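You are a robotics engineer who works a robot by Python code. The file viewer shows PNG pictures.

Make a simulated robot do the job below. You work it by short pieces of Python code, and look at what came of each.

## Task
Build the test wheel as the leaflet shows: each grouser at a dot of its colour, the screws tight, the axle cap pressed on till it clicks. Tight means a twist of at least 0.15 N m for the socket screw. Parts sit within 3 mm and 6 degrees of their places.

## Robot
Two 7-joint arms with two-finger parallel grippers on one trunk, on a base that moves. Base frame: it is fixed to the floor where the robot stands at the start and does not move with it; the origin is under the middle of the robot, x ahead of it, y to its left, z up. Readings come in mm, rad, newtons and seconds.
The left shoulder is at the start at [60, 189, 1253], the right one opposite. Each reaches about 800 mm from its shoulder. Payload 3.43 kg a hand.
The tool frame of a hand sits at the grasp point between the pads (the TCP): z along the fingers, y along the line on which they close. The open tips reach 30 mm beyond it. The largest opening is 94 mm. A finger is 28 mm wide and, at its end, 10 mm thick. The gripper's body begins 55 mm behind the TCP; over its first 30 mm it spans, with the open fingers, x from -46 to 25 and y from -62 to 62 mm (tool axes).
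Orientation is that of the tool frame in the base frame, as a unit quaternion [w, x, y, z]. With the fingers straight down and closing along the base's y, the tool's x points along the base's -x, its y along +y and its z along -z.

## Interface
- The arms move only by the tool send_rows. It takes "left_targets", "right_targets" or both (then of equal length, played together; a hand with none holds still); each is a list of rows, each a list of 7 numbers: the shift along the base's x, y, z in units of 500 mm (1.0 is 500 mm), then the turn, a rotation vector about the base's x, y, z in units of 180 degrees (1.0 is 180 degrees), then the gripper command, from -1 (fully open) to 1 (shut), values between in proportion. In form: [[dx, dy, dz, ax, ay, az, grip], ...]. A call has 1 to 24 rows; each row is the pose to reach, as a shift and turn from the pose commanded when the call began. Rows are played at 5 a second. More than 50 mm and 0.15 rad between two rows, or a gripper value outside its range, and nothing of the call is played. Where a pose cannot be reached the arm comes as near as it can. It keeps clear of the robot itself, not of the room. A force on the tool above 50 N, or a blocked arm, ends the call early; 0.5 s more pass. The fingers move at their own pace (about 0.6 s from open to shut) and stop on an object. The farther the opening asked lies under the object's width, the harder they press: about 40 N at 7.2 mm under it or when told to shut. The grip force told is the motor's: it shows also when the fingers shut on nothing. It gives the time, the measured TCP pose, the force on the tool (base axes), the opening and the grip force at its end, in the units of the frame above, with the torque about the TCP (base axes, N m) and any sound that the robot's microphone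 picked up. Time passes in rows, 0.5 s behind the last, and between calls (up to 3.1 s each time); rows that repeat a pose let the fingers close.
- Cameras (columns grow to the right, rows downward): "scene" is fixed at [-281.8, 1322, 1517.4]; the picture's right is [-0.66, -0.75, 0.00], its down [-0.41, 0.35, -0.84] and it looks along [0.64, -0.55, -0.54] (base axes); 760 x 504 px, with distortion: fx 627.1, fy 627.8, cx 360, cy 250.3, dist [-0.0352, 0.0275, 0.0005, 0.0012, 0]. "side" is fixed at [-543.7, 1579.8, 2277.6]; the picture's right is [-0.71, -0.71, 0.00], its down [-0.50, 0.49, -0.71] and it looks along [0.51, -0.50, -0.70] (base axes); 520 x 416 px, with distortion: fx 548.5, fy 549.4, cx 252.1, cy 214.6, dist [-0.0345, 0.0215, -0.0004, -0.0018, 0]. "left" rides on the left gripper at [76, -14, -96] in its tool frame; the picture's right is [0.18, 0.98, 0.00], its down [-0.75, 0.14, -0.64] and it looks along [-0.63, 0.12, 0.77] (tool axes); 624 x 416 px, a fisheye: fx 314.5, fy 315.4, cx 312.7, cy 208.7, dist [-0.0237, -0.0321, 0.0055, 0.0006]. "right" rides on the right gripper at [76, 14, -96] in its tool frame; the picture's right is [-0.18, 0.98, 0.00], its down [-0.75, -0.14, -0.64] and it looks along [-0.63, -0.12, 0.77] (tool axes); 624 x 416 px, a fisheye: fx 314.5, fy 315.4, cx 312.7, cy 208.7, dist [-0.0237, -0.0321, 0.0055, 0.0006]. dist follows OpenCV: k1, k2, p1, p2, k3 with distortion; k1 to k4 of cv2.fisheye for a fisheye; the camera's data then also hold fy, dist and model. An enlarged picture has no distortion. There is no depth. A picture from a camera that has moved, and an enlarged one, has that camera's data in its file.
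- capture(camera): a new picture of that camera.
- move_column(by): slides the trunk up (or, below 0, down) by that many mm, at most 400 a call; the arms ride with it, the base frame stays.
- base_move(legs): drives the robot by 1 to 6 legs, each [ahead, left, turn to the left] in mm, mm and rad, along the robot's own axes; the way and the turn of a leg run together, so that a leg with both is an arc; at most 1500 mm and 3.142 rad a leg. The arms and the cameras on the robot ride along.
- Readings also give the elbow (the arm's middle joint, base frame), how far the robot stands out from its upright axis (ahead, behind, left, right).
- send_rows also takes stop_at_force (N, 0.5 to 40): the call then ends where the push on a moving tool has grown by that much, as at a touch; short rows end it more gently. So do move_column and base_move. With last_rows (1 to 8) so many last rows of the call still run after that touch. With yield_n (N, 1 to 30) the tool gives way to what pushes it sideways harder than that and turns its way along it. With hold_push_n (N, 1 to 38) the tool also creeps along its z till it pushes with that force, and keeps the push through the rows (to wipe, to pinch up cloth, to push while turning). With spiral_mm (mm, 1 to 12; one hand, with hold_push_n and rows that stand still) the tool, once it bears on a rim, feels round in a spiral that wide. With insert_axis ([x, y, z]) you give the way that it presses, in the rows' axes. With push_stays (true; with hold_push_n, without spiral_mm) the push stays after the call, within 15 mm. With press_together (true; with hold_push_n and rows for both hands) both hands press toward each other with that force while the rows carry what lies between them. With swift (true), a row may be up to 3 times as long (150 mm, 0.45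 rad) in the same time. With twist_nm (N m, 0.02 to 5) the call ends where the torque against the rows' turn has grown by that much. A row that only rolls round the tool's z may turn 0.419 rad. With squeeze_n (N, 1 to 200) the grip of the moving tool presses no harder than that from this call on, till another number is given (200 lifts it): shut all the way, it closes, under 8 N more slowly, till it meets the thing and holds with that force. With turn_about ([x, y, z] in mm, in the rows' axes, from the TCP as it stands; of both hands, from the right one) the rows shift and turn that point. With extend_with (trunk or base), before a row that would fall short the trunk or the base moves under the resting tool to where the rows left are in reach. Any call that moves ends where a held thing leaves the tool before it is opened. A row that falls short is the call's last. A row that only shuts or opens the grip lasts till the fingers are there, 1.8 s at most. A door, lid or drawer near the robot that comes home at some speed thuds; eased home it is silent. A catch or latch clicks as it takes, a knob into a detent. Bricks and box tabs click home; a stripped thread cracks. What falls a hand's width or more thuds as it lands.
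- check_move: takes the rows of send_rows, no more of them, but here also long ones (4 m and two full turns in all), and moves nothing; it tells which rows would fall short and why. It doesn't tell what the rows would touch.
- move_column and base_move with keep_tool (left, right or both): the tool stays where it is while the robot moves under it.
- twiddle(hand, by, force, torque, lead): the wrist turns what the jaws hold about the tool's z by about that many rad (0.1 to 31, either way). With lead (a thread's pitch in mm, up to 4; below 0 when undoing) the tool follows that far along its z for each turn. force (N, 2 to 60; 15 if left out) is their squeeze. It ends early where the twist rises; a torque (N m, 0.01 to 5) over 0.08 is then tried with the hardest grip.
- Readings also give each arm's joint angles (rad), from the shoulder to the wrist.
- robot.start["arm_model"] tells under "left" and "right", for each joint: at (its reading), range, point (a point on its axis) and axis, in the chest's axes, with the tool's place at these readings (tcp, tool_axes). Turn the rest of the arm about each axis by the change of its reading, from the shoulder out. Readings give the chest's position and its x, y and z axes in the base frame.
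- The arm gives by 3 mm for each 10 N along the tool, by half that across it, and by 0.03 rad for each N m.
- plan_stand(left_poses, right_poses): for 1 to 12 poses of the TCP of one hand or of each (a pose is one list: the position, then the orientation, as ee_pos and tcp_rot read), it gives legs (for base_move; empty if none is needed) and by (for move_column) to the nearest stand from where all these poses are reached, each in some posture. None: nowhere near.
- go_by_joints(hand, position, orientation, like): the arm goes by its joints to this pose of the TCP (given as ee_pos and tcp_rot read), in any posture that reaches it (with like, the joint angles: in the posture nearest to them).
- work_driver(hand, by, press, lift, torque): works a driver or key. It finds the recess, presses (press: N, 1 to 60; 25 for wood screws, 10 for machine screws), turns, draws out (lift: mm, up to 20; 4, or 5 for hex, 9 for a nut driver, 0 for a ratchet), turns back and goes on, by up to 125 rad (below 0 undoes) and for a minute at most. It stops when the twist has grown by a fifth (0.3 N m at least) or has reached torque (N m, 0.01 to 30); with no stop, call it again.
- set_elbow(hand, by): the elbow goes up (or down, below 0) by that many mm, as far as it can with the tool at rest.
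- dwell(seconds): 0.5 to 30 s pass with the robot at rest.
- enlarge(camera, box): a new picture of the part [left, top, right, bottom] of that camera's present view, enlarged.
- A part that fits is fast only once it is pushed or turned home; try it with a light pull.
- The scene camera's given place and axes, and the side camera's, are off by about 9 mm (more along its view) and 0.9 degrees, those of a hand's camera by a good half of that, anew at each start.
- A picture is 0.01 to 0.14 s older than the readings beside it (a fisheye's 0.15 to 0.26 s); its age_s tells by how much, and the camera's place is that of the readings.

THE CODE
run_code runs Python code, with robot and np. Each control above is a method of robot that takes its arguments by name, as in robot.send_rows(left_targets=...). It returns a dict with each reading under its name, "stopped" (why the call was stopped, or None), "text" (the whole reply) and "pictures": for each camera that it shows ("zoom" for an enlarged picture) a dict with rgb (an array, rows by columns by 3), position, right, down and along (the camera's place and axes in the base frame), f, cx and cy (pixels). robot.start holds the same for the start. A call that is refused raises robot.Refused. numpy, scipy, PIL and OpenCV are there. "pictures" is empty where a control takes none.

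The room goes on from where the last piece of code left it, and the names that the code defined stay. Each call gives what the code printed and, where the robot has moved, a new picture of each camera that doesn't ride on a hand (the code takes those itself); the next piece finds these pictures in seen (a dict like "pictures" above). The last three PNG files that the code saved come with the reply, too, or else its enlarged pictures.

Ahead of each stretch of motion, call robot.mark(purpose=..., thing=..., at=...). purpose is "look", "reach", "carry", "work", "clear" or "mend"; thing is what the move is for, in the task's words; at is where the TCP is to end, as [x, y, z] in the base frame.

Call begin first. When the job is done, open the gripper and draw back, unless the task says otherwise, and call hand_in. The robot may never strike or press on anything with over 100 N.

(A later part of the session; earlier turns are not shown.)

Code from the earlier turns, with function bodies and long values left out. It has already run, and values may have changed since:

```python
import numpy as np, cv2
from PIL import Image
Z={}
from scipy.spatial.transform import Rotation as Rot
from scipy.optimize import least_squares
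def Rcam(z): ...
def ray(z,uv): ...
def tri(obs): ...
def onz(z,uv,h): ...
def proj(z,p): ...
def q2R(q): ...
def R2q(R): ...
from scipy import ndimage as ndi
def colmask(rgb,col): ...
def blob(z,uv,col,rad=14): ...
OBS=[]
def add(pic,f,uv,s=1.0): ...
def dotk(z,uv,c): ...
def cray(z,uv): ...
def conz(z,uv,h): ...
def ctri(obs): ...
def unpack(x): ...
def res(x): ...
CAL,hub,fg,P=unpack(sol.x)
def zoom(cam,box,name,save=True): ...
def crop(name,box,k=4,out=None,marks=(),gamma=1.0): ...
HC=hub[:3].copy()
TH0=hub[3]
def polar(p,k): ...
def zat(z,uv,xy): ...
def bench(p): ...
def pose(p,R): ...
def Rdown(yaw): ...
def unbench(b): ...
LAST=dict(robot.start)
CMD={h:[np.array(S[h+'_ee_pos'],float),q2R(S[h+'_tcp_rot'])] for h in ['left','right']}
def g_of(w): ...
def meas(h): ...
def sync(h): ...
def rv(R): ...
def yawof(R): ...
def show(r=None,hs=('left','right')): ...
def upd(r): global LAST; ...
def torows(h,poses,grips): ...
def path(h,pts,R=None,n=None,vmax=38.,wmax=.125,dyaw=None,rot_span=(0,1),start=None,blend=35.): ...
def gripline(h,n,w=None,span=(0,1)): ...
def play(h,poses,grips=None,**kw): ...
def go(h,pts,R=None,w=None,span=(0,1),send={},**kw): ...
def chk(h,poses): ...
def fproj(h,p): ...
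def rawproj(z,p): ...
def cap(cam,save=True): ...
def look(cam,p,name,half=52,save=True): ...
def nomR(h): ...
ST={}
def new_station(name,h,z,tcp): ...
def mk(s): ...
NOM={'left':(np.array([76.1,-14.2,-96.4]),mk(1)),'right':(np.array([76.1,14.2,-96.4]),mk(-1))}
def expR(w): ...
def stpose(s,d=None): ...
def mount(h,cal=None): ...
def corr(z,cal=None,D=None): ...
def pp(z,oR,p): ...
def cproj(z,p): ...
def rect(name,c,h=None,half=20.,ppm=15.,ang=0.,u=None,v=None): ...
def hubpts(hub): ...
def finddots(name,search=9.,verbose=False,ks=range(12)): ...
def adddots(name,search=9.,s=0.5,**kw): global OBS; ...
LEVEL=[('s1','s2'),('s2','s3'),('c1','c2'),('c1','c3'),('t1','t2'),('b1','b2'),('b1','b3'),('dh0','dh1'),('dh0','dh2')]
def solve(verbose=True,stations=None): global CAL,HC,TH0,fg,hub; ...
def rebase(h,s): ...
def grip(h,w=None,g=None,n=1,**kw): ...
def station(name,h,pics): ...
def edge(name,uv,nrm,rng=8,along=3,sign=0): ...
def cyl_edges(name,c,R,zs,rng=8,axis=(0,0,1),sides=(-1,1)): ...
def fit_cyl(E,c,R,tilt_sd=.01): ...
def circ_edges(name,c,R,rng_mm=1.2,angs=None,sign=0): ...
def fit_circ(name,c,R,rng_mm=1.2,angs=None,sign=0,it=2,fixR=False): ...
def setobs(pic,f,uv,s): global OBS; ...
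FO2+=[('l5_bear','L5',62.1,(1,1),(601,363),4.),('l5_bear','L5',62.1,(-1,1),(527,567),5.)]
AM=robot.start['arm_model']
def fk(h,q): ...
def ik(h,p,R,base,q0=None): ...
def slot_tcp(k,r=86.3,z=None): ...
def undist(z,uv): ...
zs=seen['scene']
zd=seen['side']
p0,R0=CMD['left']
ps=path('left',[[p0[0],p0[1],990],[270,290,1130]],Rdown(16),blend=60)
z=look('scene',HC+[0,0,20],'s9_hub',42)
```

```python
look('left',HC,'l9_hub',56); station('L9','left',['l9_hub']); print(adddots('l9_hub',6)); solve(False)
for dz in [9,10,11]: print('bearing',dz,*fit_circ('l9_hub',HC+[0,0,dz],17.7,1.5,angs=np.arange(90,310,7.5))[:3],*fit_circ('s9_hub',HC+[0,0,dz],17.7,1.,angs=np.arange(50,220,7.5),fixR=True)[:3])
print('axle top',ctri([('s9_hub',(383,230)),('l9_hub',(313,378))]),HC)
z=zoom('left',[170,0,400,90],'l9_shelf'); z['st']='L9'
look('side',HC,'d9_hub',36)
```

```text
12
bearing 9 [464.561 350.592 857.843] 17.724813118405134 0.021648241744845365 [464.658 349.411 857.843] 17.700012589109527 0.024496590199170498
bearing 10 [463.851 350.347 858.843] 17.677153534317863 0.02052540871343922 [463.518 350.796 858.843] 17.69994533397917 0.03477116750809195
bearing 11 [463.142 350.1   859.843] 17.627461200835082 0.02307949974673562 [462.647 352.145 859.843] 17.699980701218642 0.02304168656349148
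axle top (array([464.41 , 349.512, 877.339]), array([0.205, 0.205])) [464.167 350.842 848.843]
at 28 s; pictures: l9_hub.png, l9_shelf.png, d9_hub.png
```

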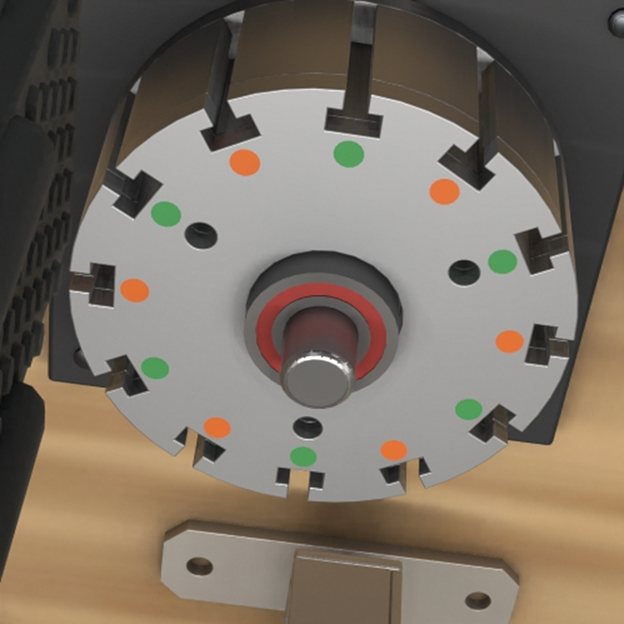

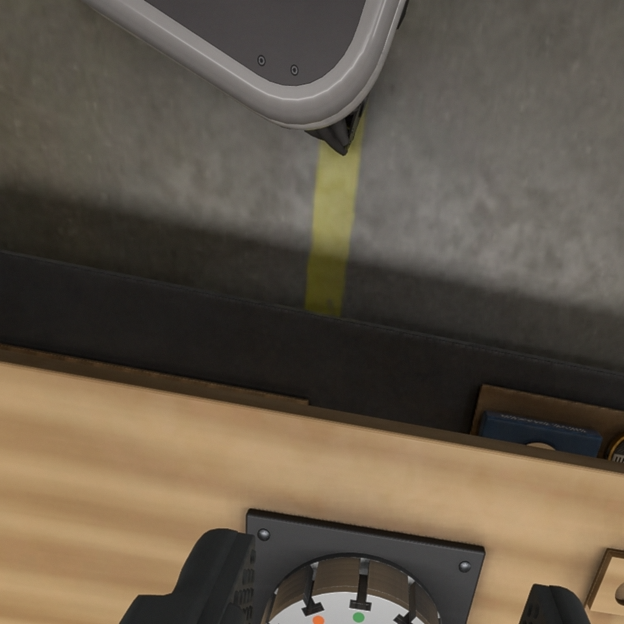

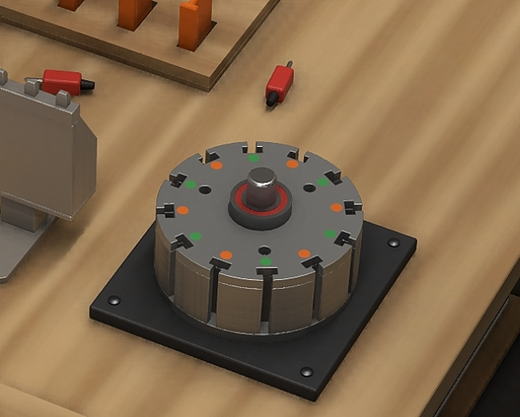

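```python
for h in [100,150,200]: print(h,[bench(conz(Z['l9_shelf'],uv,h)).round(0) for uv in [(0,251),(324,314),(620,373)]])
print('bench edge',[bench(conz(Z['l9_shelf'],uv,783)).round(0) for uv in [(0,360),(400,433)]])
def leg_to(tx,ty,th):
    x,y,hd=LAST['robot x, y, heading']; d=np.array([tx-x,ty-y]); dl=np.array([[np.cos(hd),np.sin(hd)],[-np.sin(hd),np.cos(hd)]])@d
    a=(np.radians(th)-hd+np.pi)%(2*np.pi)-np.pi
    V=np.eye(2) if abs(a)<1e-6 else np.array([[np.sin(a),-(1-np.cos(a))],[1-np.cos(a),np.sin(a)]])/a
    v=np.linalg.solve(V,dl); return [float(v[0]),float(v[1]),float(a)]
b=unbench([120,-125,0]); leg=leg_to(b[0],b[1],106.4); print(leg)
# farthest base corner toward the bench along the arc
x,y,hd=LAST['robot x, y, heading']; m=0
for s in np.linspace(0.01,1,40):
    a=leg[2]*s; V=np.array([[np.sin(a),-(1-np.cos(a))],[1-np.cos(a),np.sin(a)]])/a; c=V@np.array(leg[:2])*s
    for cx in(-230,230):
        for cy in(-205,205):
            p=c+np.array([[np.cos(a),-np.sin(a)],[np.sin(a),np.cos(a)]])@[cx,cy]; m=max(m,bench([p[0],p[1],0])[0])
print('max corner bench x',m)
```

```text
100 [array([ 443., -340.,  100.]), array([439., 113., 100.]), array([437., 573., 100.])]
150 [array([ 435., -317.,  150.]), array([432., 116., 150.]), array([430., 556., 150.])]
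200 [array([ 427., -293.,  200.]), array([424., 120., 200.]), array([422., 539., 200.])]
bench edge [array([393., -28., 783.]), array([393., 216., 783.])]
[30.659550380651524, -199.46653511968282, 1.858030324121967]
max corner bench x 360.8155952882589
at 28 s; pictures: none, as the robot has not moved
```

```python
G1=unbench([693,-13,846])
robot.mark(purpose='reach',thing='orange grousers (stand with the right shoulder to the bench)',at=[float(v) for v in G1])
r=upd(robot.base_move(legs=[leg])); sync('left'); sync('right'); show()
print(r['robot x, y, heading'],r['chest position'],r['stands out'])
x,y,hd=r['robot x, y, heading']; print(bench([x,y,0]),np.degrees(hd),bench(r['chest position']),r['chest axes'])
```

```text
t 32.6 stopped: None
left pos [-205.    95.7 1132.4] cmd [-205.    95.7 1132.4] yaw 122.26 roterr(deg) [0. 0. 0.] F [-0.1, -0.5, 1.0] T [-0.01, 0.01, 0.0] w 55.9 gf 0.0
right pos [  60.9  190.6 1143.1] cmd [  60.9  190.6 1143.1] yaw 106.42 roterr(deg) [0. 0. 0.] F [0.2, 0.3, 0.1] T [0.01, -0.01, -0.01] w 94.1 gf 0.1
  >> cut short: leg 1
[155.1, -80.6, 1.857] [148.8, -81.1, 1254.1] [341.0, 262.0, 344.0, 280.0]
[ 126.033 -121.112    0.   ] 106.39826255579388 [ 119.848 -119.813 1254.1  ] [[-0.2828, 0.9592, -0.0003], [-0.9592, -0.2828, -0.0011], [-0.0012, 0.0, 1.0]]
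at 33 s; pictures: scene, side
```

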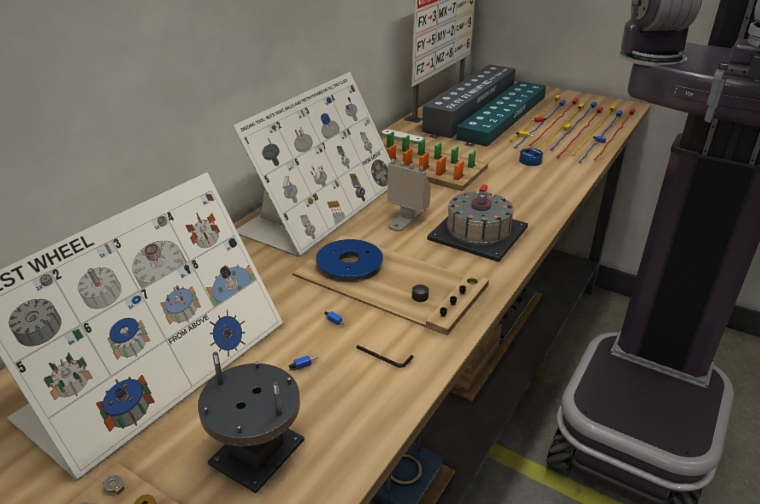

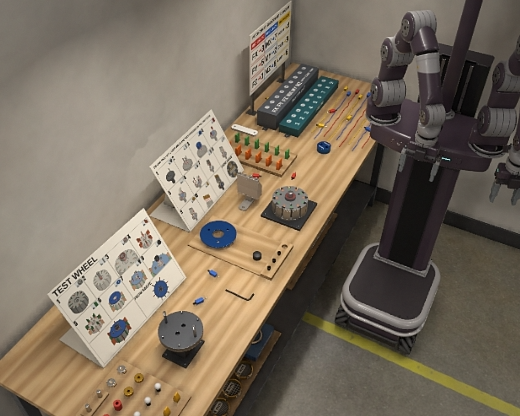

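```python
print(LAST['text'])
cap('right')
z=zoom('right',[200,0,440,130],'r1_base')
zoom('scene',[480,330,720,504],'s1_base')
```

```text
time_s: 32.6
left_ee_pos: [-205.0, 95.7, 1132.4]
left_tcp_rot: [-0.001, 0.876, -0.483, 0.0]
left_wrist_force: [-0.1, -0.5, 1.0]
left_ft_torque: [-0.01, 0.01, 0.0]
left_width: 55.9
left_grasp_force: 0.0
left_joint angles: [0.449, -0.063, 0.347, 2.337, -0.002, 0.518, -0.169]
left_elbow: [-93.1, -26.5, 1554.5]
right_ee_pos: [60.9, 190.6, 1143.1]
right_tcp_rot: [-0.001, 0.801, -0.599, 0.001]
right_wrist_force: [0.2, 0.3, 0.1]
right_ft_torque: [0.01, -0.01, -0.01]
right_width: 94.1
right_grasp_force: 0.1
right_joint angles: [-0.721, 0.084, 0.337, 2.072, -0.002, 0.649, 0.723]
right_elbow: [223.2, 86.8, 1542.2]
trunk travel left (down, up): [-826.0, 164.0]
robot x, y, heading: [155.1, -80.6, 1.857]
stands out: [341.0, 262.0, 344.0, 280.0]
chest position: [148.8, -81.1, 1254.1]
chest axes: [[-0.2828, 0.9592, -0.0003], [-0.9592, -0.2828, -0.0011], [-0.0012, 0.0, 1.0]]
cut short: leg 1
at 33 s; pictures: right.png, r1_base.png, s1_base.png
```

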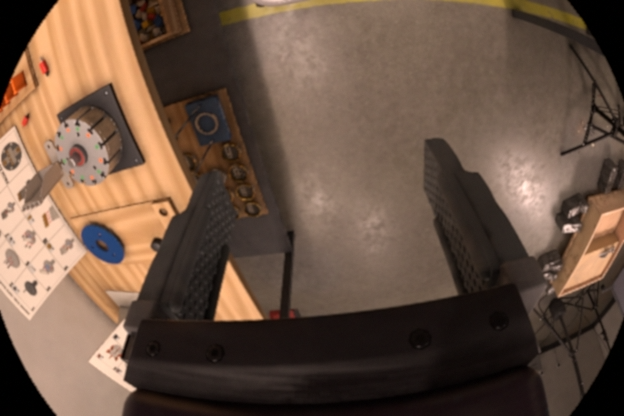

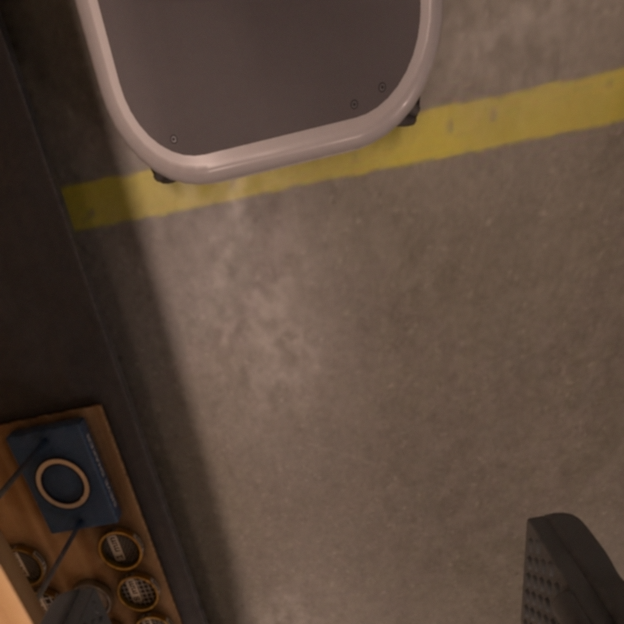

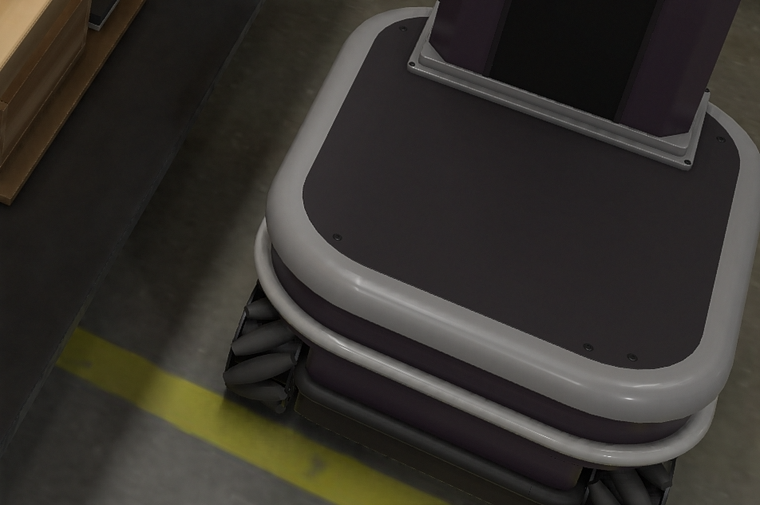

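```python
z=Z['s1_base']
print('wheel',[bench(conz(z,(224,385),h)).round(0) for h in (30,70)],[bench(conz(z,(232,340),h)).round(0) for h in (100,140)],'bumper',[bench(conz(z,(255,255),h)).round(0) for h in (150,180)],'top',[bench(conz(z,(267,210),h)).round(0) for h in (225,)])
print('shelf',[bench(conz(z,uv,150)).round(0) for uv in [(78,327),(265,5)]])
z=Z['r1_base']
print('r: body',[bench(conz(z,(100,90),h)).round(0) for h in (160,225)],'shelf',bench(conz(z,(70,220),150)).round(0),'screw',ctri([('r1_base',(174,139)),('s1_base',(337,237))]))
```

```text
wheel [array([309.,  90.,  30.]), array([303., 124.,  70.])] [array([310.,  94., 100.]), array([304., 130., 140.])] bumper [array([319.,  26., 150.]), array([314.,  55., 180.])] top [array([315.,  38., 225.])]
shelf [array([429., 202., 150.]), array([ 431., -350.,  150.])]
r: body [array([336., -10., 160.]), array([322.,  -4., 225.])] shelf [431. 110. 150.] screw (array([220.75 , 122.798, 243.737]), array([0.74, 0.74]))
at 33 s; pictures: none, as the robot has not moved
```

```python
r=upd(robot.base_move(legs=[[0.,-86.,0.]])); sync('left'); sync('right'); show()
x,y,hd=r['robot x, y, heading']; print(bench([x,y,0]),np.degrees(hd),bench(r['chest position']),r['chest axes'])
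RG=Rdown(-73.6)
def tests(lst): 
    for name,ps in lst: print(name,'::',chk('right',ps))
hov=lambda bx,by,z,R:(unbench([bx,by,z]),R)
tests([('first',path('right',[unbench([693,-13,890])],RG,dyaw=-180))])
```

```text
t 34.3 stopped: None
left pos [-121.7  121.1 1131.8] cmd [-121.7  121.1 1131.8] yaw 122.20 roterr(deg) [0. 0. 0.] F [-0.4, 0.1, 0.0] T [-0.02, -0.05, 0.01] w 55.9 gf 0.1
right pos [ 142.7  215.5 1143. ] cmd [ 142.7  215.5 1143. ] yaw 106.26 roterr(deg) [0. 0. 0.] F [0.8, 0.4, -0.4] T [-0.02, 0.01, 0.04] w 94.1 gf 0.0
[ 207.517 -119.451    0.   ] 106.3409667762808 [ 207.483 -118.503 1253.8  ] [[-0.2809, 0.9597, -0.0006], [-0.9597, -0.2809, -0.0001], [-0.0002, 0.0005, 1.0]]
first :: right hand would fall short: row 10, 11, 12, 13, 14, 15, 16, 17, 18, 19, 20, 21, 22, 23, 24 (row 10: the arm would meet the robot's body; short by 19.0 mm and 0.105 rad; another posture of the arm reaches the last pose; with extend_with the robot looks for a place from which the rows are in reach)
at 34 s; pictures: scene, side
```

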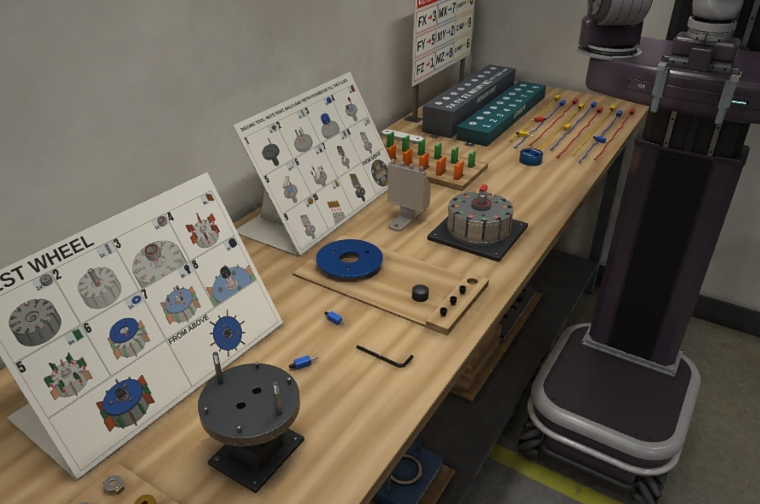

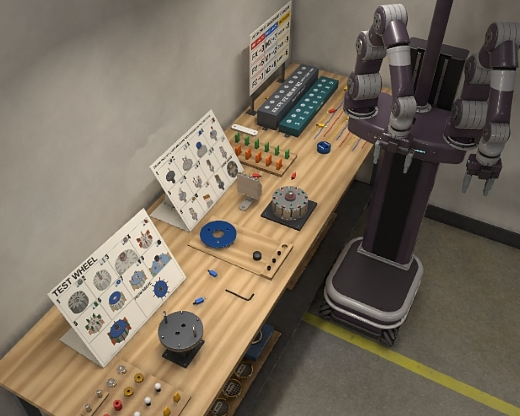

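```python
look('right',HC,'r2_hub',52,save=True); station('R2','right',['r2_hub']); print(adddots('r2_hub',6)); solve(False)
rebase('right','R2')
# grouser tops from the scene picture (centre of the T head's top)
for col,uvs in [('o',[(509,300),(403,273),(302,248),(203,223),(107,200)]),('g',[(593,229),(491,205),(391,181),(294,158),(200,136),(108,114)])]:
    print(col,[bench(conz(Z['s_rack'],uv,833.5)).round(1) for uv in uvs])
SH=bench(LAST['chest position'])+[189,59.5,0]; print('shoulder',SH)
W1=[unbench([397,290,1100]),unbench([670,140,1010]),unbench([693,-13,950]),unbench([693,-13,885])]
ps=path('right',W1,RG,dyaw=-179.9,blend=150,vmax=46,wmax=.148); print(len(ps)); print(chk('right',ps))
print(np.array([bench(p) for p,R in ps]).round(0).tolist())
```

```text
12
o [array([692.5,  13.9, 833.5]), array([743.2,  13.3, 833.5]), array([792.6,  13.5, 833.5]), array([842.6,  13.1, 833.5]), array([891.8,  14. , 833.5])]
g [array([693.3, -72.5, 833.5]), array([743. , -72.4, 833.5]), array([793.3, -72.7, 833.5]), array([843.4, -72.8, 833.5]), array([893. , -72.5, 833.5]), array([943.2, -72.8, 833.5])]
shoulder [ 396.483  -59.003 1253.8  ]
24
every row is in reach
[[205.0, 171.0, 1141.0], [222.0, 181.0, 1138.0], [248.0, 198.0, 1132.0], [277.0, 215.0, 1126.0], [307.0, 231.0, 1119.0], [338.0, 243.0, 1112.0], [370.0, 250.0, 1103.0], [403.0, 253.0, 1095.0], [436.0, 251.0, 1085.0], [468.0, 244.0, 1076.0], [499.0, 232.0, 1066.0], [529.0, 218.0, 1057.0], [557.0, 202.0, 1047.0], [585.0, 184.0, 1037.0], [612.0, 165.0, 1027.0], [636.0, 143.0, 1016.0], [657.0, 119.0, 1004.0], [673.0, 91.0, 991.0], [682.0, 61.0, 979.0], [686.0, 31.0, 963.0], [690.0, 6.0, 940.0], [692.0, -9.0, 913.0], [693.0, -13.0, 893.0], [693.0, -13.0, 885.0]]
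at 34 s; pictures: scene, side, r2_hub.png
```

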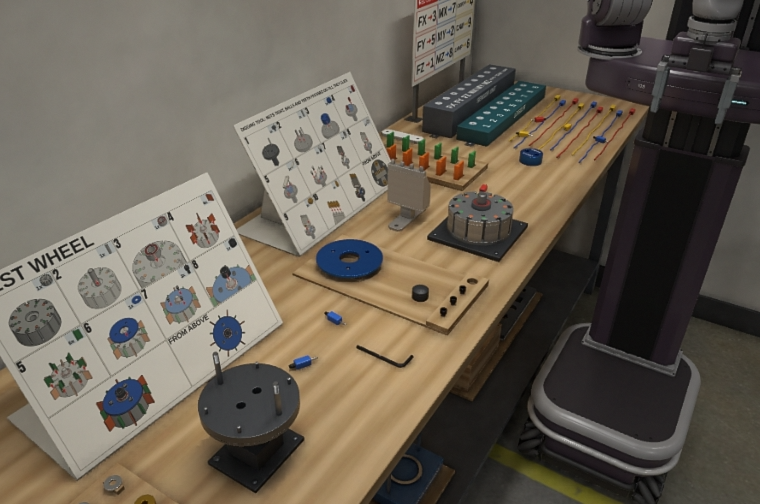

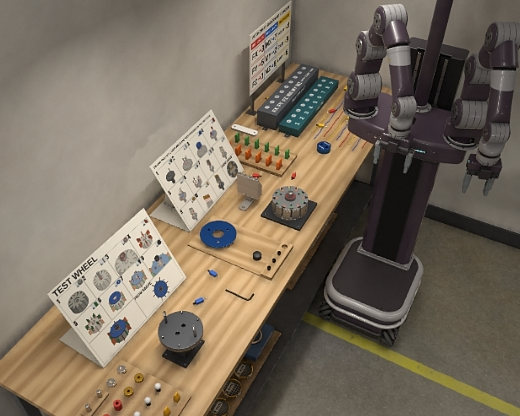

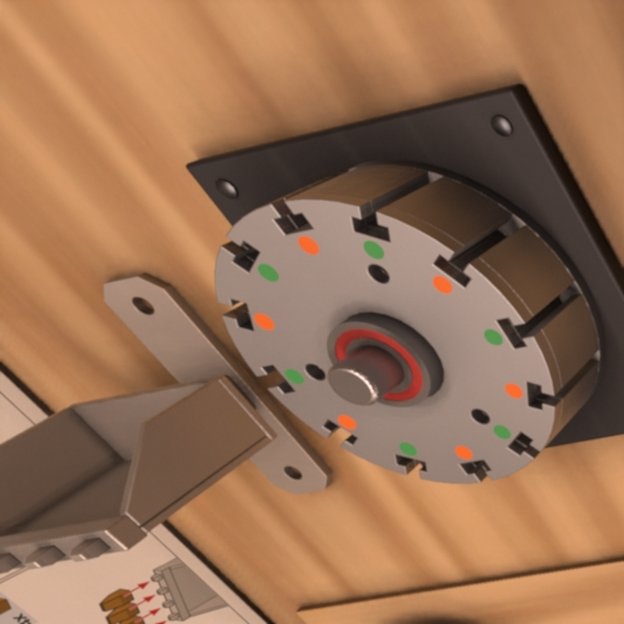

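```python
robot.mark(purpose='reach',thing='orange grouser 1',at=[float(v) for v in unbench([693,-12,846])])
play('right',ps,gripline('right',len(ps),26,(.2,.8))); show(hs=['right']); print(LAST['right_joint angles'],LAST['chest position'])
cap('right')
look('right',unbench([693,0,820]),'r3_g',52)
look('right',unbench([800,-30,820]),'r3_row',100)
station('R3','right',['r3_g','r3_row'])
```

```text
t 40.1 stopped: None
right pos [667.6 183.8 884.7] cmd [668.475 183.192 885.   ] yaw -73.58 roterr(deg) [-0.023  0.16   0.021] F [0.4, 0.3, -0.3] T [0.01, 0.03, 0.04] w 26.3 gf 0.2
  >> right joints allow a turn about the tool's z of: [4.014, -6.283]
[1.408, 0.78, 0.609, 1.782, -0.007, -0.026, 1.735] [233.0, -54.8, 1254.3]
at 40 s; pictures: scene, side, right.png, r3_g.png, r3_row.png
```

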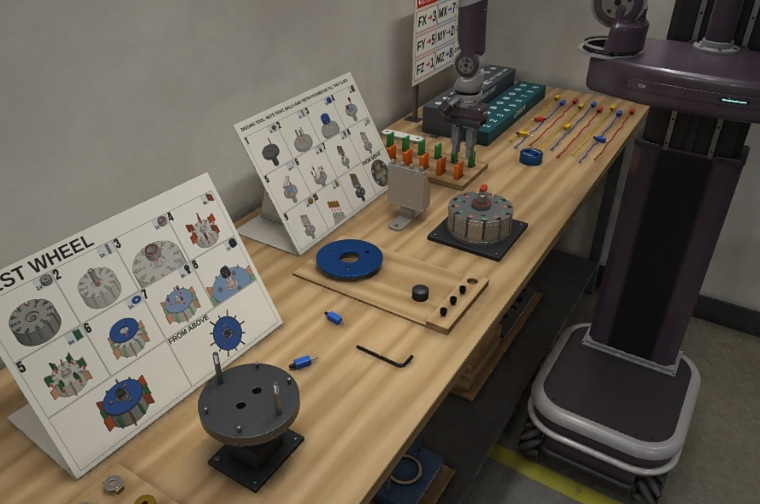

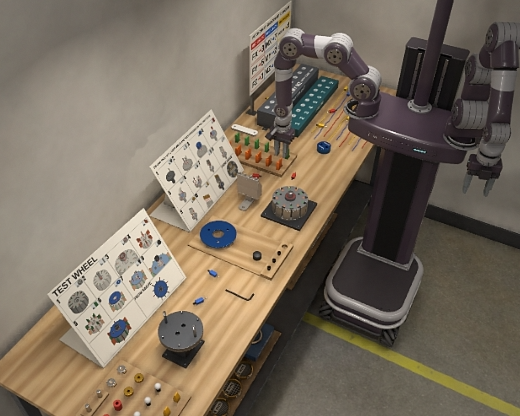

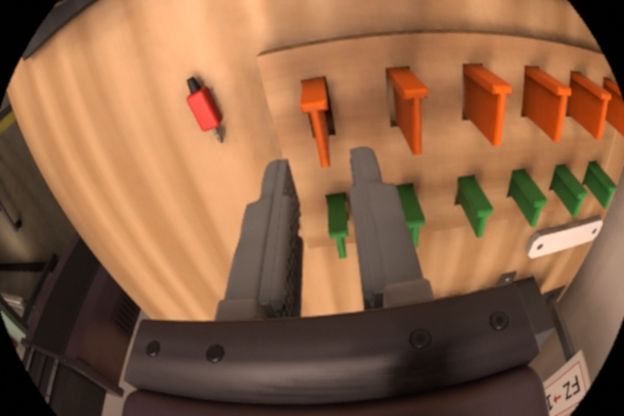

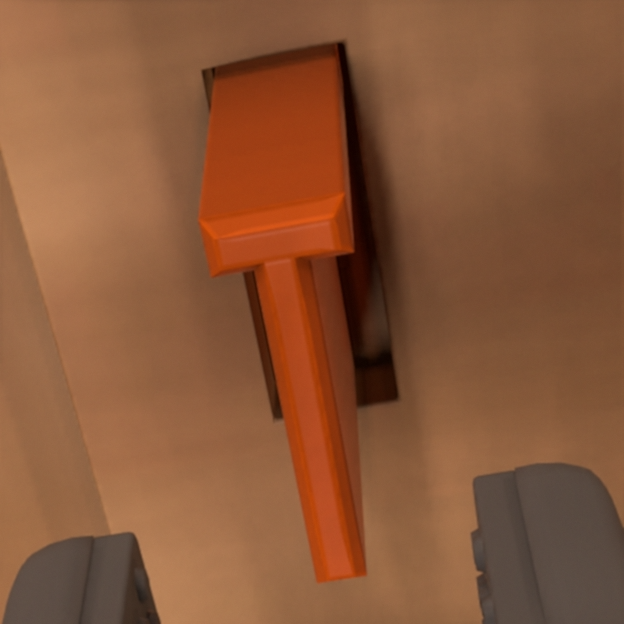

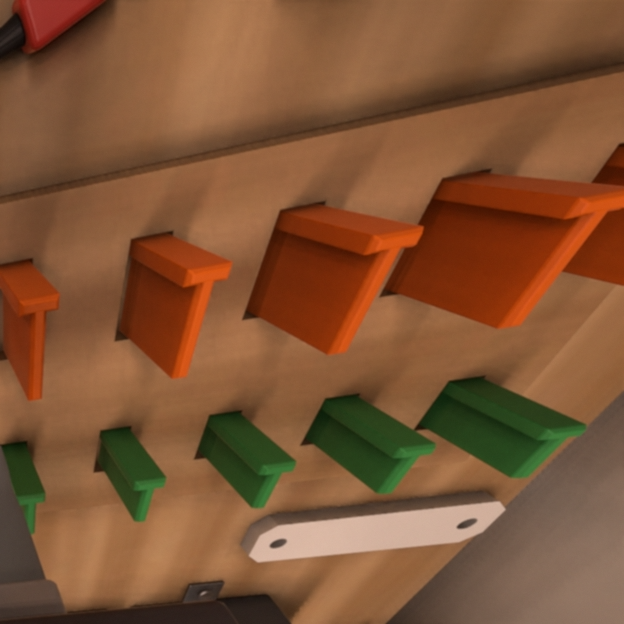

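```python
look('scene',unbench([720,-20,840]),'s3_rack',42,save=False)
FO2+=[('r3_g','R3',26.1,(1,-1),(134,532),5.),('r3_g','R3',26.1,(1,1),(474,478),5.)]
setobs('r3_row','bar',(279,543),1.5)
z=Z['r3_g']
# pocket corners and grouser corners seen by both cameras
for f,a,b in [('pk1',(345,41),(484.5,381)),('pk2',(202,69),(515.5,388.5)),('pk3',(274,420),(554,355))]:
    setobs('r3_g',f,a,2); setobs('s_rack',f,b,1)
LEVEL+=[('pk1','pk2'),('pk2','pk3'),('pk1','rk')]
solve()
for f in ['pk1','pk2','pk3','rk']: print(f,bench(P[f]))
for h in [832.3]:
    for n,uv in [('T back L',(199,221)),('T back R',(346,193)),('T front R',(354,251)),('T front L',(211,276)),('neck L',(254,269)),('neck R',(311,259)),('tip L',(316,583)),('tip R',(367,575))]:
        print(n,bench(conz(z,uv,h)))
for n,uv in [('top1',(217,238)),('top2',(332,218)),('top3',(334,249)),('top4',(221,268)),('t',(265,262)),('t',(294,257)),('t',(329,580)),('t',(353,577))]: print(n,bench(conz(z,uv,833.6)))
print(ctri([('r3_g',(346,193)),('s_rack',(494,301))]),ctri([('r3_g',(199,221)),('s_rack',(520.5,307.5))]),ctri([('r3_g',(316,583)),('s_rack',(550,275.5))]))
im,W,uv=rect('r3_g',unbench([693,-4,832.3]),half=24,ppm=15,ang=16.4); Image.fromarray(im).save('a.png')
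Image.fromarray(Z['s3_rack']['rgb']).save('b.png')
```

```text
scene [ -2.294   9.927   0.068  -2.514 -14.166   1.469] +- [1.7 1.3 1.7 0.9 1.1 1. ]
side [ 2.344 -2.396 -0.293  7.664  3.953 -0.415] +- [3.6 3.3 3.  1.6 1.7 1.4]
left [ 2.561  1.703  5.604 -5.927 -0.393  0.951] +- [0.2 0.4 0.7 1.  1.  1.1]
right [-4.365 -8.467  1.992 -1.036 -5.386 -3.873] +- [0.3 0.4 0.8 1.5 1.4 1.4]
hub [463.967 350.87  848.981 -13.332  51.994  40.99 ] +- [0.37 0.26 0.72 0.06 0.06 0.17] fg [13.82   0.85  29.911] cost 129.4 of 490
L8 [463.456 350.373 879.962] [-0.444 -1.327  0.162  0.285  0.489  1.549]
L9 [ 270.382  290.791 1131.878] [-1.218  0.291 -0.022 -0.247 -0.528  1.311]
R2 [ 143.193  215.752 1142.731] [ 0.493  0.252 -0.269 -1.748  0.524 -0.22 ]
R3 [667.709 183.195 884.662] [ 0.109 -0.605 -0.038 -0.226  0.799  1.293]
  outlier ('s_lhand', 'finger', array([-3.664, -0.957]))
pk1 [699.703  18.142 794.579]
pk2 [685.004  18.08  794.606]
pk3 [685.195 -21.663 794.604]
rk [ 661.979 -120.335  794.542]
T back L [686.046  16.791 832.3  ]
T back R [698.705  16.916 832.3  ]
T front R [698.613  11.854 832.3  ]
T front L [686.061  11.867 832.3  ]
neck L [689.855  11.818 832.3  ]
neck R [694.859  11.816 832.3  ]
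tip L [689.855 -20.722 832.3  ]
tip R [694.944 -20.691 832.3  ]
top1 [687.402  15.569 833.6  ]
top2 [697.265  15.523 833.6  ]
top3 [697.008  12.856 833.6  ]
top4 [687.209  12.936 833.6  ]
t [691.021  12.784 833.6  ]
t [693.538  12.774 833.6  ]
t [691.285 -19.78  833.6  ]
t [693.644 -19.853 833.6  ]
(array([665.47 , 213.429, 832.221]), array([0.056, 0.056])) (array([653.442, 209.887, 832.344]), array([0.076, 0.076])) (array([667.843, 174.691, 831.58 ]), array([0.261, 0.261]))
at 40 s; pictures: a.png, b.png
```

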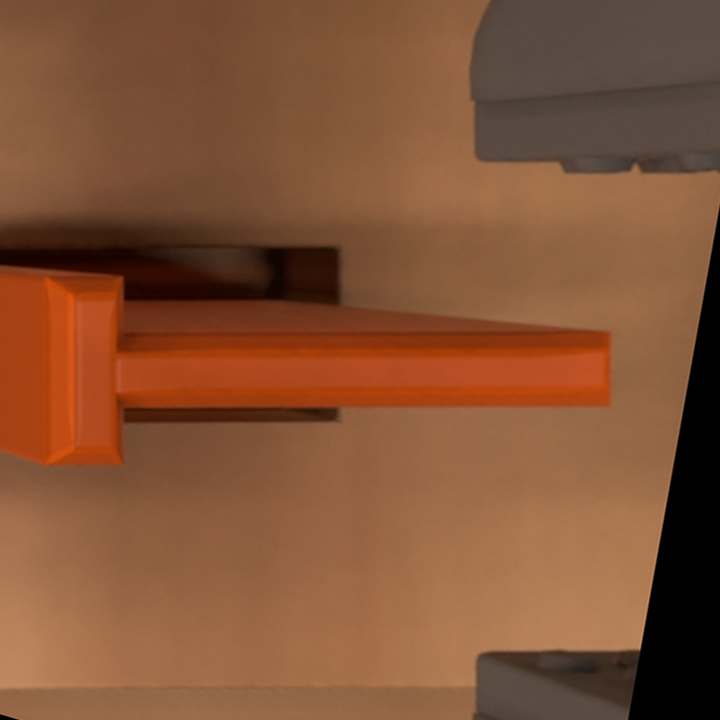

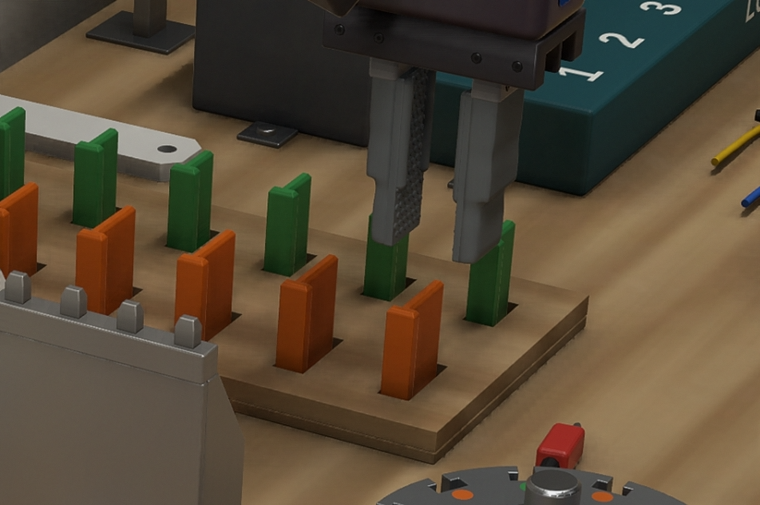

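```python
from scipy.spatial import ConvexHull
GH=49.; GL={'o':37.5,'g':25.5}
def gparts(col):
    # frame: origin top of T back face centre, +x along the blade (outward), z up
    def box(x0,x1,w,c=1.3):
        v=[]
        for z,i in [(0,c),(-c,0),(-GH+c,0),(-GH,c)]:
            v+=[(x,y,z) for x in(x0+i,x1-i) for y in(-w+i,w-i)]
        return np.array(v)
    return [box(0,5,6.3),box(2.5,GL[col],2.5)]
def raybox(o,p,c,R,lo,hi):
    a=R.T@(o-c); d=R.T@(p-o); t0,t1=0,.995
    for i in range(3):
        if abs(d[i])<1e-9:
            if not lo[i]<a[i]<hi[i]: return False
        else:
            u,v=sorted([(lo[i]-a[i])/d[i],(hi[i]-a[i])/d[i]]); t0,t1=max(t0,u),min(t1,v)
    return t0<t1
def fingerboxes(tp,tR,w,m=.8):
    out=[]
    for s in(-1,1):
        for z0,z1,t in[(5,30+m,10.5),(-55,6,15)]:
            y=sorted([s*(w/2-.2),s*(w/2+t+m)]); out.append((tp,tR,(-14.5-m,y[0],z0),(14.5+m,y[1],z1)))
    out.append((tp,tR,(-48,-64,-130),(27,64,-53)))
    return out
def gscore(rgb,col):
    a=np.array(rgb,float); R,G,B=a[...,0],a[...,1],a[...,2]
    return (R-G)/(R+8) if col=='o' else (G-np.maximum(R,B))/(G+8)
def gsamples(name,p,R,col,occ,zmin=-1e9,step=2.5):
    o,_=corr(Z[name]); parts=gparts(col); H,W=Z[name]['rgb'].shape[:2]
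    UV=[cproj(name,p+v@R.T) for v in parts]; hulls=[ConvexHull(u) for u in UV]; out=[]
    for i,(v,u,h) in enumerate(zip(parts,UV,hulls)):
        oth=hulls[1-i].equations; hv=h.vertices
        for a,b in zip(hv,np.roll(hv,-1)):
            L=np.linalg.norm(v[a]-v[b])
            if L<2.2 or np.linalg.norm(u[b]-u[a])<4: continue
            t=(u[b]-u[a])/np.linalg.norm(u[b]-u[a]); n=np.array([t[1],-t[0]]); m=max(1,int(L/step))
            for s in (np.arange(m)+.5)/m:
                q=v[a]+(v[b]-v[a])*s; wq=p+R@q; uv=cproj(name,wq); ppm=Z[name]['f']/np.linalg.norm(wq-o)
                if wq[2]<zmin or not(6<uv[0]<W-6 and 6<uv[1]<H-6): continue
                if (oth[:,:2]@uv+oth[:,2]).max()<.5*ppm: continue
                if any(raybox(o,wq,*bx) for bx in occ): continue
                out.append((q,uv,n,ppm))
    return out
def gedge(name,uv,n,rng,col):
    im=Z[name]['rgb'].astype(np.float32); t=np.array([-n[1],n[0]]); pad=5; s=np.arange(-rng-pad,rng+pad+.01,.25); a=np.arange(-1.5,2)
    G=(uv+s[None,:,None]*n+a[:,None,None]*t).astype(np.float32)
    pr=cv2.remap(im,G[...,0],G[...,1],cv2.INTER_LINEAR,borderMode=cv2.BORDER_REPLICATE).mean(0)
    sc=gscore(pr,col); thr=.5 if col=='o' else .13
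    d=-ndi.gaussian_filter1d(sc,4,order=1,mode='nearest'); k=pad*4
    ins=np.roll(sc,12)>thr; outs=np.roll(sc,-14)<np.roll(sc,12)-.13
    d=d*(ins&outs); d[:k]=0; d[-k:]=0; i=d.argmax()
    if d[i]<=0.004: return None
    ci,co=pr[max(i-16,0):i-10].mean(0),pr[i+10:i+16].mean(0); dv=co-ci; f=((pr[i-10:i+11]-ci)@dv)/(dv@dv)
    return uv+(s[i-10]-.125+.25*np.clip(1-f,-.1,1.1).sum())*n
def gfit(names,p,R,col,occ=(),zmin=-1e9,sd=(2,2,1.5,.02,.02,.02),rngs=(2.5,1.,.5),draw=None):
    p0,R0=np.array(p,float),R; x=np.zeros(6); sd=np.array(sd)
    po=lambda x:(p0+R0@x[:3],R0@Rot.from_rotvec(x[3:]).as_matrix())
    for rg in rngs:
        M=[]
        for nme in names:
            m=[]
            for q,uv,n,ppm in gsamples(nme,*po(x),col,occ,zmin):
                e=gedge(nme,uv,n,max(rg*ppm,1.5),col)
                if e is not None: m.append((q,e,n,max(.07*ppm,.45)))
            if m: M.append((nme,corr(Z[nme]),*[np.array(a) for a in zip(*m)]))
        def f(x):
            a,b=po(x); return np.concatenate([((pp(Z[nme],oR,a+Q@b.T)-E)*N).sum(1)/sg for nme,oR,Q,E,N,sg in M]+[x/sd])
        s=least_squares(f,x,loss='soft_l1',x_scale=sd); x=s.x
    a,b=po(x); C=np.linalg.inv(s.jac.T@s.jac)
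    info='n=%s med=%.2f sd=%s'%([len(m[2]) for m in M],np.median(np.abs(s.fun)),np.sqrt(np.diag(C))[:3].round(2))
    if draw:
        ims=[]
        for nme,oR,Q,E,N,sg in M:
            uv=np.concatenate([cproj(nme,a+v@b.T) for v in gparts(col)]); c=(uv.min(0)+uv.max(0))/2; hw=(uv.max(0)-uv.min(0)).max()*.5*1.5
            k=250/hw; A=np.array([[k,0,250-k*c[0]],[0,k,250-k*c[1]]]); im=cv2.warpAffine(Z[nme]['rgb'],A,(500,500),flags=cv2.INTER_CUBIC)
            im=(255*(im/255.)**.75).astype(np.uint8)
            for v in gparts(col):
                u=cproj(nme,a+v@b.T)*k+A[:,2]; cv2.polylines(im,[(u[ConvexHull(u).vertices]*16).astype(np.int32)],True,(0,255,255),1,cv2.LINE_AA,4)
            for e in E*k+A[:,2]: cv2.circle(im,(int(round(e[0])),int(round(e[1]))),2,(255,255,0),-1)
            ims.append(im)
        Image.fromarray(np.hstack(ims)).save(draw)
    return a,b,info
def Rz(a): return Rot.from_euler('z',a,degrees=True).as_matrix()
def eul(R): return Rot.from_matrix(R).as_euler('ZYX',degrees=True)
tp,tR=stpose('R3'); occ=fingerboxes(tp,tR,26.1)
a,b,info=gfit(['r3_g','s3_rack'],unbench([692.4,16.8,833.6]),Rz(-73.6),'o',occ,zmin=796,draw='a.png'); print(bench(a),eul(b),info)
RK={}
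for col,y0 in [('o',16.8),('g',-69.3)]:
    for i in range(6):
        if (col,i)==('o',5): continue
        a,b,info=gfit(['r3_row','s_rack','r3_g'] if i else ['s_rack','r3_g' if col=='o' else 'r_rack'],unbench([692.4+50*i,y0,833.6]),Rz(-73.6),col,occ,zmin=796,sd=(2,2,.5,.01,.01,.02)); RK[col,i]=(a,b); print(col,i,bench(a),eul(b),info)
im,W,uv=rect('l3_hub',HC+Rz(TH0+210)@np.array([62,0,0]),half=12,ppm=25,ang=TH0+210); Image.fromarray(im).save('b.png')
```

```text
[692.323  16.987 833.91 ] [-73.436  -0.008  -0.319] n=[38, 43] med=0.30 sd=[0.06 0.03 0.09]
o 0 [692.328  17.013 833.985] [-73.433  -0.047  -0.323] n=[45, 38] med=0.39 sd=[0.06 0.03 0.09]
o 1 [741.848  17.56  834.483] [-73.081   0.195   0.164] n=[46, 45] med=0.36 sd=[0.1  0.08 0.18]
o 2 [792.141  17.4   834.119] [-73.271   0.09    0.11 ] n=[46, 41] med=0.37 sd=[0.08 0.1  0.12]
o 3 [842.495  17.361 834.358] [-73.305   0.451  -0.494] n=[41, 40] med=0.22 sd=[0.07 0.11 0.09]
o 4 [892.232  17.649 834.383] [-72.979   0.167  -0.251] n=[32, 34] med=0.42 sd=[0.09 0.17 0.1 ]
g 0 [692.776 -69.006 833.942] [-73.473  -0.608  -0.035] n=[25, 31] med=0.42 sd=[0.1  0.15 0.14]
g 1 [742.362 -69.057 833.705] [-73.349   0.161   0.711] n=[22, 16] med=0.32 sd=[0.48 0.15 0.45]
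g 2 [792.356 -68.558 833.956] [-72.904  -0.245   0.424] n=[41, 40] med=0.41 sd=[0.32 0.2  0.23]
g 3 [842.84  -68.888 834.025] [-73.01    0.269  -0.059] n=[41, 40] med=0.29 sd=[0.17 0.14 0.13]
g 4 [892.889 -68.652 833.986] [-72.973   0.207  -0.086] n=[41, 40] med=0.26 sd=[0.13 0.13 0.09]
g 5 [942.814 -68.354 834.089] [-73.056   0.077   0.077] n=[41, 40] med=0.30 sd=[0.1  0.13 0.08]
at 40 s; pictures: a.png, b.png
```

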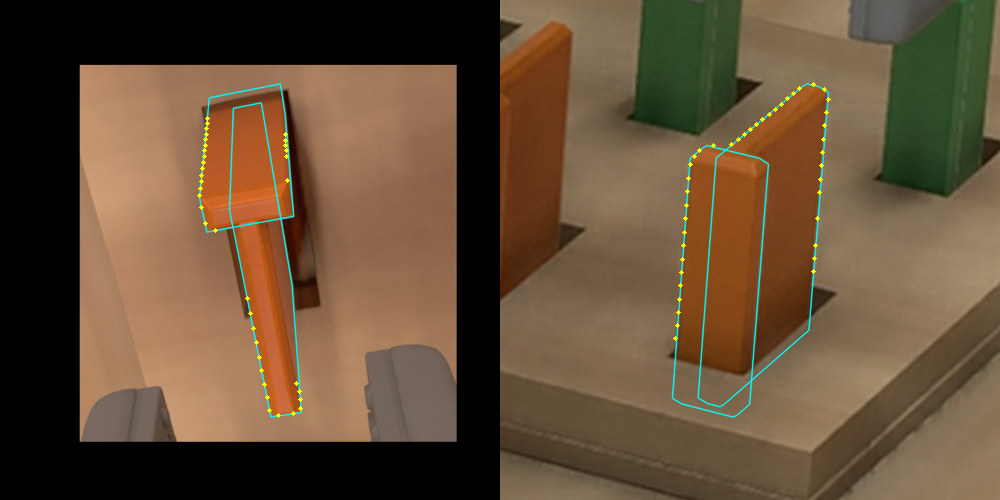

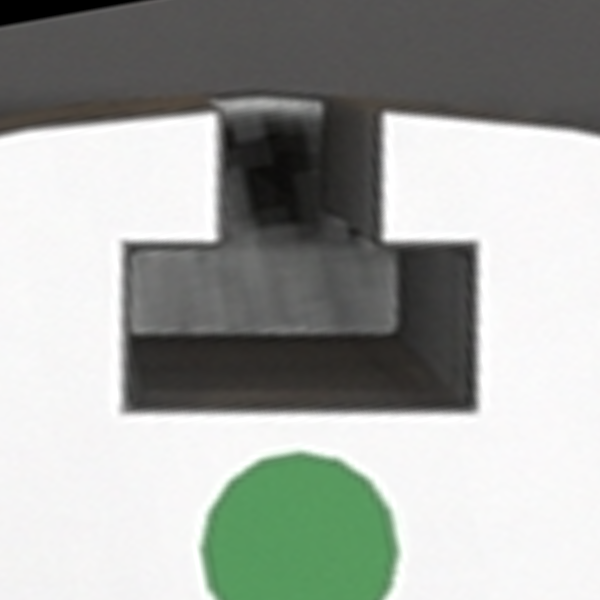

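```python
RK['o',5]=(unbench([942.5,17.8,834.2]),Rz(-73.2))
RSLOT=58.45; GOFF=28.
def graspose(col,i,rev,ov):
    a,b=RK[col,i]; y=-73.35
    return a*[1,1,0]+Rz(y)@np.array([GOFF,0,0])+[0,0,834.0-ov+30],Rdown(y+(180 if rev else 0))
def slotpose(k,rev,ov,gap):
    a=TH0+30*k
    return HC+Rz(a)@np.array([RSLOT+GOFF,0,0])+[0,0,gap+GH-ov+30],Rdown(a+(180 if rev else 0))
NS=[10]
def pnp(s):
    ob=[o for o in OBS if Z[o[0]].get('st')==s]; st=ST[s]; Q=dict(P); Q.update(hubpts(hub))
    def f(d):
        r=[]; oR=corr(Z[ob[0][0]],None,{s:d}) if ob else None
        for pic,ft,uv,sg in ob: r.append((pp(Z[pic],oR,Q[ft])-uv)/sg)
        p,R=stpose(s,d)
        return np.concatenate(r+[d[:3]/.9,d[3:]/2.2,(p+R@NOM[st['h']][0]-st['cp'])/.9,rv(R@NOM[st['h']][1]@st['cR'].T)*1000/2.2])
    o=least_squares(f,st['d'],loss='soft_l1',f_scale=2); st['d']=o.x; return 2*o.cost
def hovercheck(col,k,rev,ov,ba=False):
    h='right'; NS[0]+=1; s='R%d'%NS[0]; n=s.lower(); a=TH0+30*k
    tp,tR=meas(h); g0=tp-Rz(a)@np.array([GOFF,0,0])+[0,0,-30+ov]
    look(h,HC+Rz(a)@np.array([35,0,0]),n+'_w',135); look(h,g0+Rz(a)@np.array([20 if rev else 4,0,-28]),n+'_g',62,save=False); look('scene',g0+[0,0,-35],n+'_s',42,save=False)
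    station(s,h,[n+'_w',n+'_g']); nd=adddots(n+'_w',6)
    if ba: solve()
    else: print('pnp cost %.1f'%pnp(s),ST[s]['d'].round(1))
    tp,tR=stpose(s); w=LAST[h+'_width']; occ=fingerboxes(tp,tR,w)
    sg=-1 if rev else 1
    g0=tp+tR@np.array([sg*GOFF,0,30-ov]); R0=tR@np.diag([-sg,sg,-1.])
    p,R,info=gfit([n+'_g',n+'_s'],g0,R0,col,occ,sd=(2,.5,1.5,.008,.02,.008),draw='fit.png')
    bot=p+R@np.array([0,0,-GH]); e=Rz(a).T@(bot-HC)-[RSLOT,0,0]; er=np.degrees(rv(Rz(a).T@R))
    print('dots',nd,info,'in tool',(tR.T@(p-tp)).round(2)); print('bottom error (radial, tangential, gap)',e.round(2),'tilt about radial, tangential, yaw (deg)',er.round(2))
    print('true-cmd',(tp-CMD[h][0]).round(2))
    return dict(s=s,p=p,R=R,tp=tp,tR=tR,k=k,e=e)
rebase('right','R3')
gp,gR=graspose('o',0,False,18)
go('right',[gp],gR,w=18,vmax=16); grip('right',g=1.0); show(hs=['right'])
sp,sR=slotpose(0,False,18,4)
robot.mark(purpose='carry',thing='orange grouser 1',at=[float(v) for v in sp-[0,0,53]])
pts=[gp+[0,0,85],sp+[0,0,20],sp]
ps=path('right',pts,sR,rot_span=(.2,.9),blend=45,vmax=36); print(len(ps),chk('right',ps))
play('right',ps); show(hs=['right'])
H=hovercheck('o',0,False,18,ba=True)
```

```text
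t 42.5 stopped: None
right pos [667.8 183.9 847.7] cmd [667.379 184.967 846.   ] yaw -73.33 roterr(deg) [-0.068 -0.092  0.023] F [-0.1, 0.5, 0.0] T [0.0, 0.0, -0.01] w 3.7 gf 39.7
  >> right joints allow a turn about the tool's z of: [4.014, -4.712]
15 every row is in reach
t 46.4 stopped: None
right pos [548.2 329.6 914.9] cmd [548.087 330.935 913.981] yaw -13.44 roterr(deg) [-0.013 -0.114 -0.107] F [0.4, -0.7, -0.1] T [-0.02, 0.03, 0.02] w 3.7 gf 40.3
  >> right joints allow a turn about the tool's z of: [4.538, -6.283]
scene [ -2.651   9.949  -0.375  -2.434 -14.054   1.588] +- [1.7 1.3 1.6 0.9 1.1 1. ]
side [ 2.129 -2.25  -1.065  7.782  3.973 -0.253] +- [3.6 3.3 2.9 1.6 1.7 1.4]
left [ 2.575  1.722  5.553 -6.049 -0.553  1.051] +- [0.2 0.4 0.7 1.  1.  1.1]
right [-4.425 -8.51   1.673 -1.131 -5.122 -4.383] +- [0.3 0.4 0.7 1.5 1.4 1.3]
hub [464.138 350.836 849.001 -13.347  52.019  41.009] +- [0.35 0.24 0.7  0.06 0.05 0.17] fg [13.84   0.883 29.915] cost 137.9 of 508
L9 [ 270.392  290.773 1131.939] [-1.208  0.273  0.039 -0.232 -0.585  1.244]
R2 [ 143.187  215.752 1142.703] [ 0.487  0.252 -0.297 -1.703  0.66  -0.647]
R3 [667.756 183.143 884.68 ] [ 0.156 -0.657 -0.02  -0.281  0.723  1.151]
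R11 [547.728 330.063 914.552] [-0.472  0.463 -0.348  1.407  0.634  1.991]
  outlier ('s_lhand', 'finger', array([-3.537, -0.822]))
dots 6 n=[50, 50] med=0.73 sd=[0.11 0.03 0.09] in tool [30.  -0.2 12.6]
bottom error (radial, tangential, gap) [-2.63 -0.94  3.93] tilt about radial, tangential, yaw (deg) [0.21 0.38 0.35]
true-cmd [-0.36 -0.87  0.57]
at 46 s; pictures: scene, side, r11_w.png, fit.png
```

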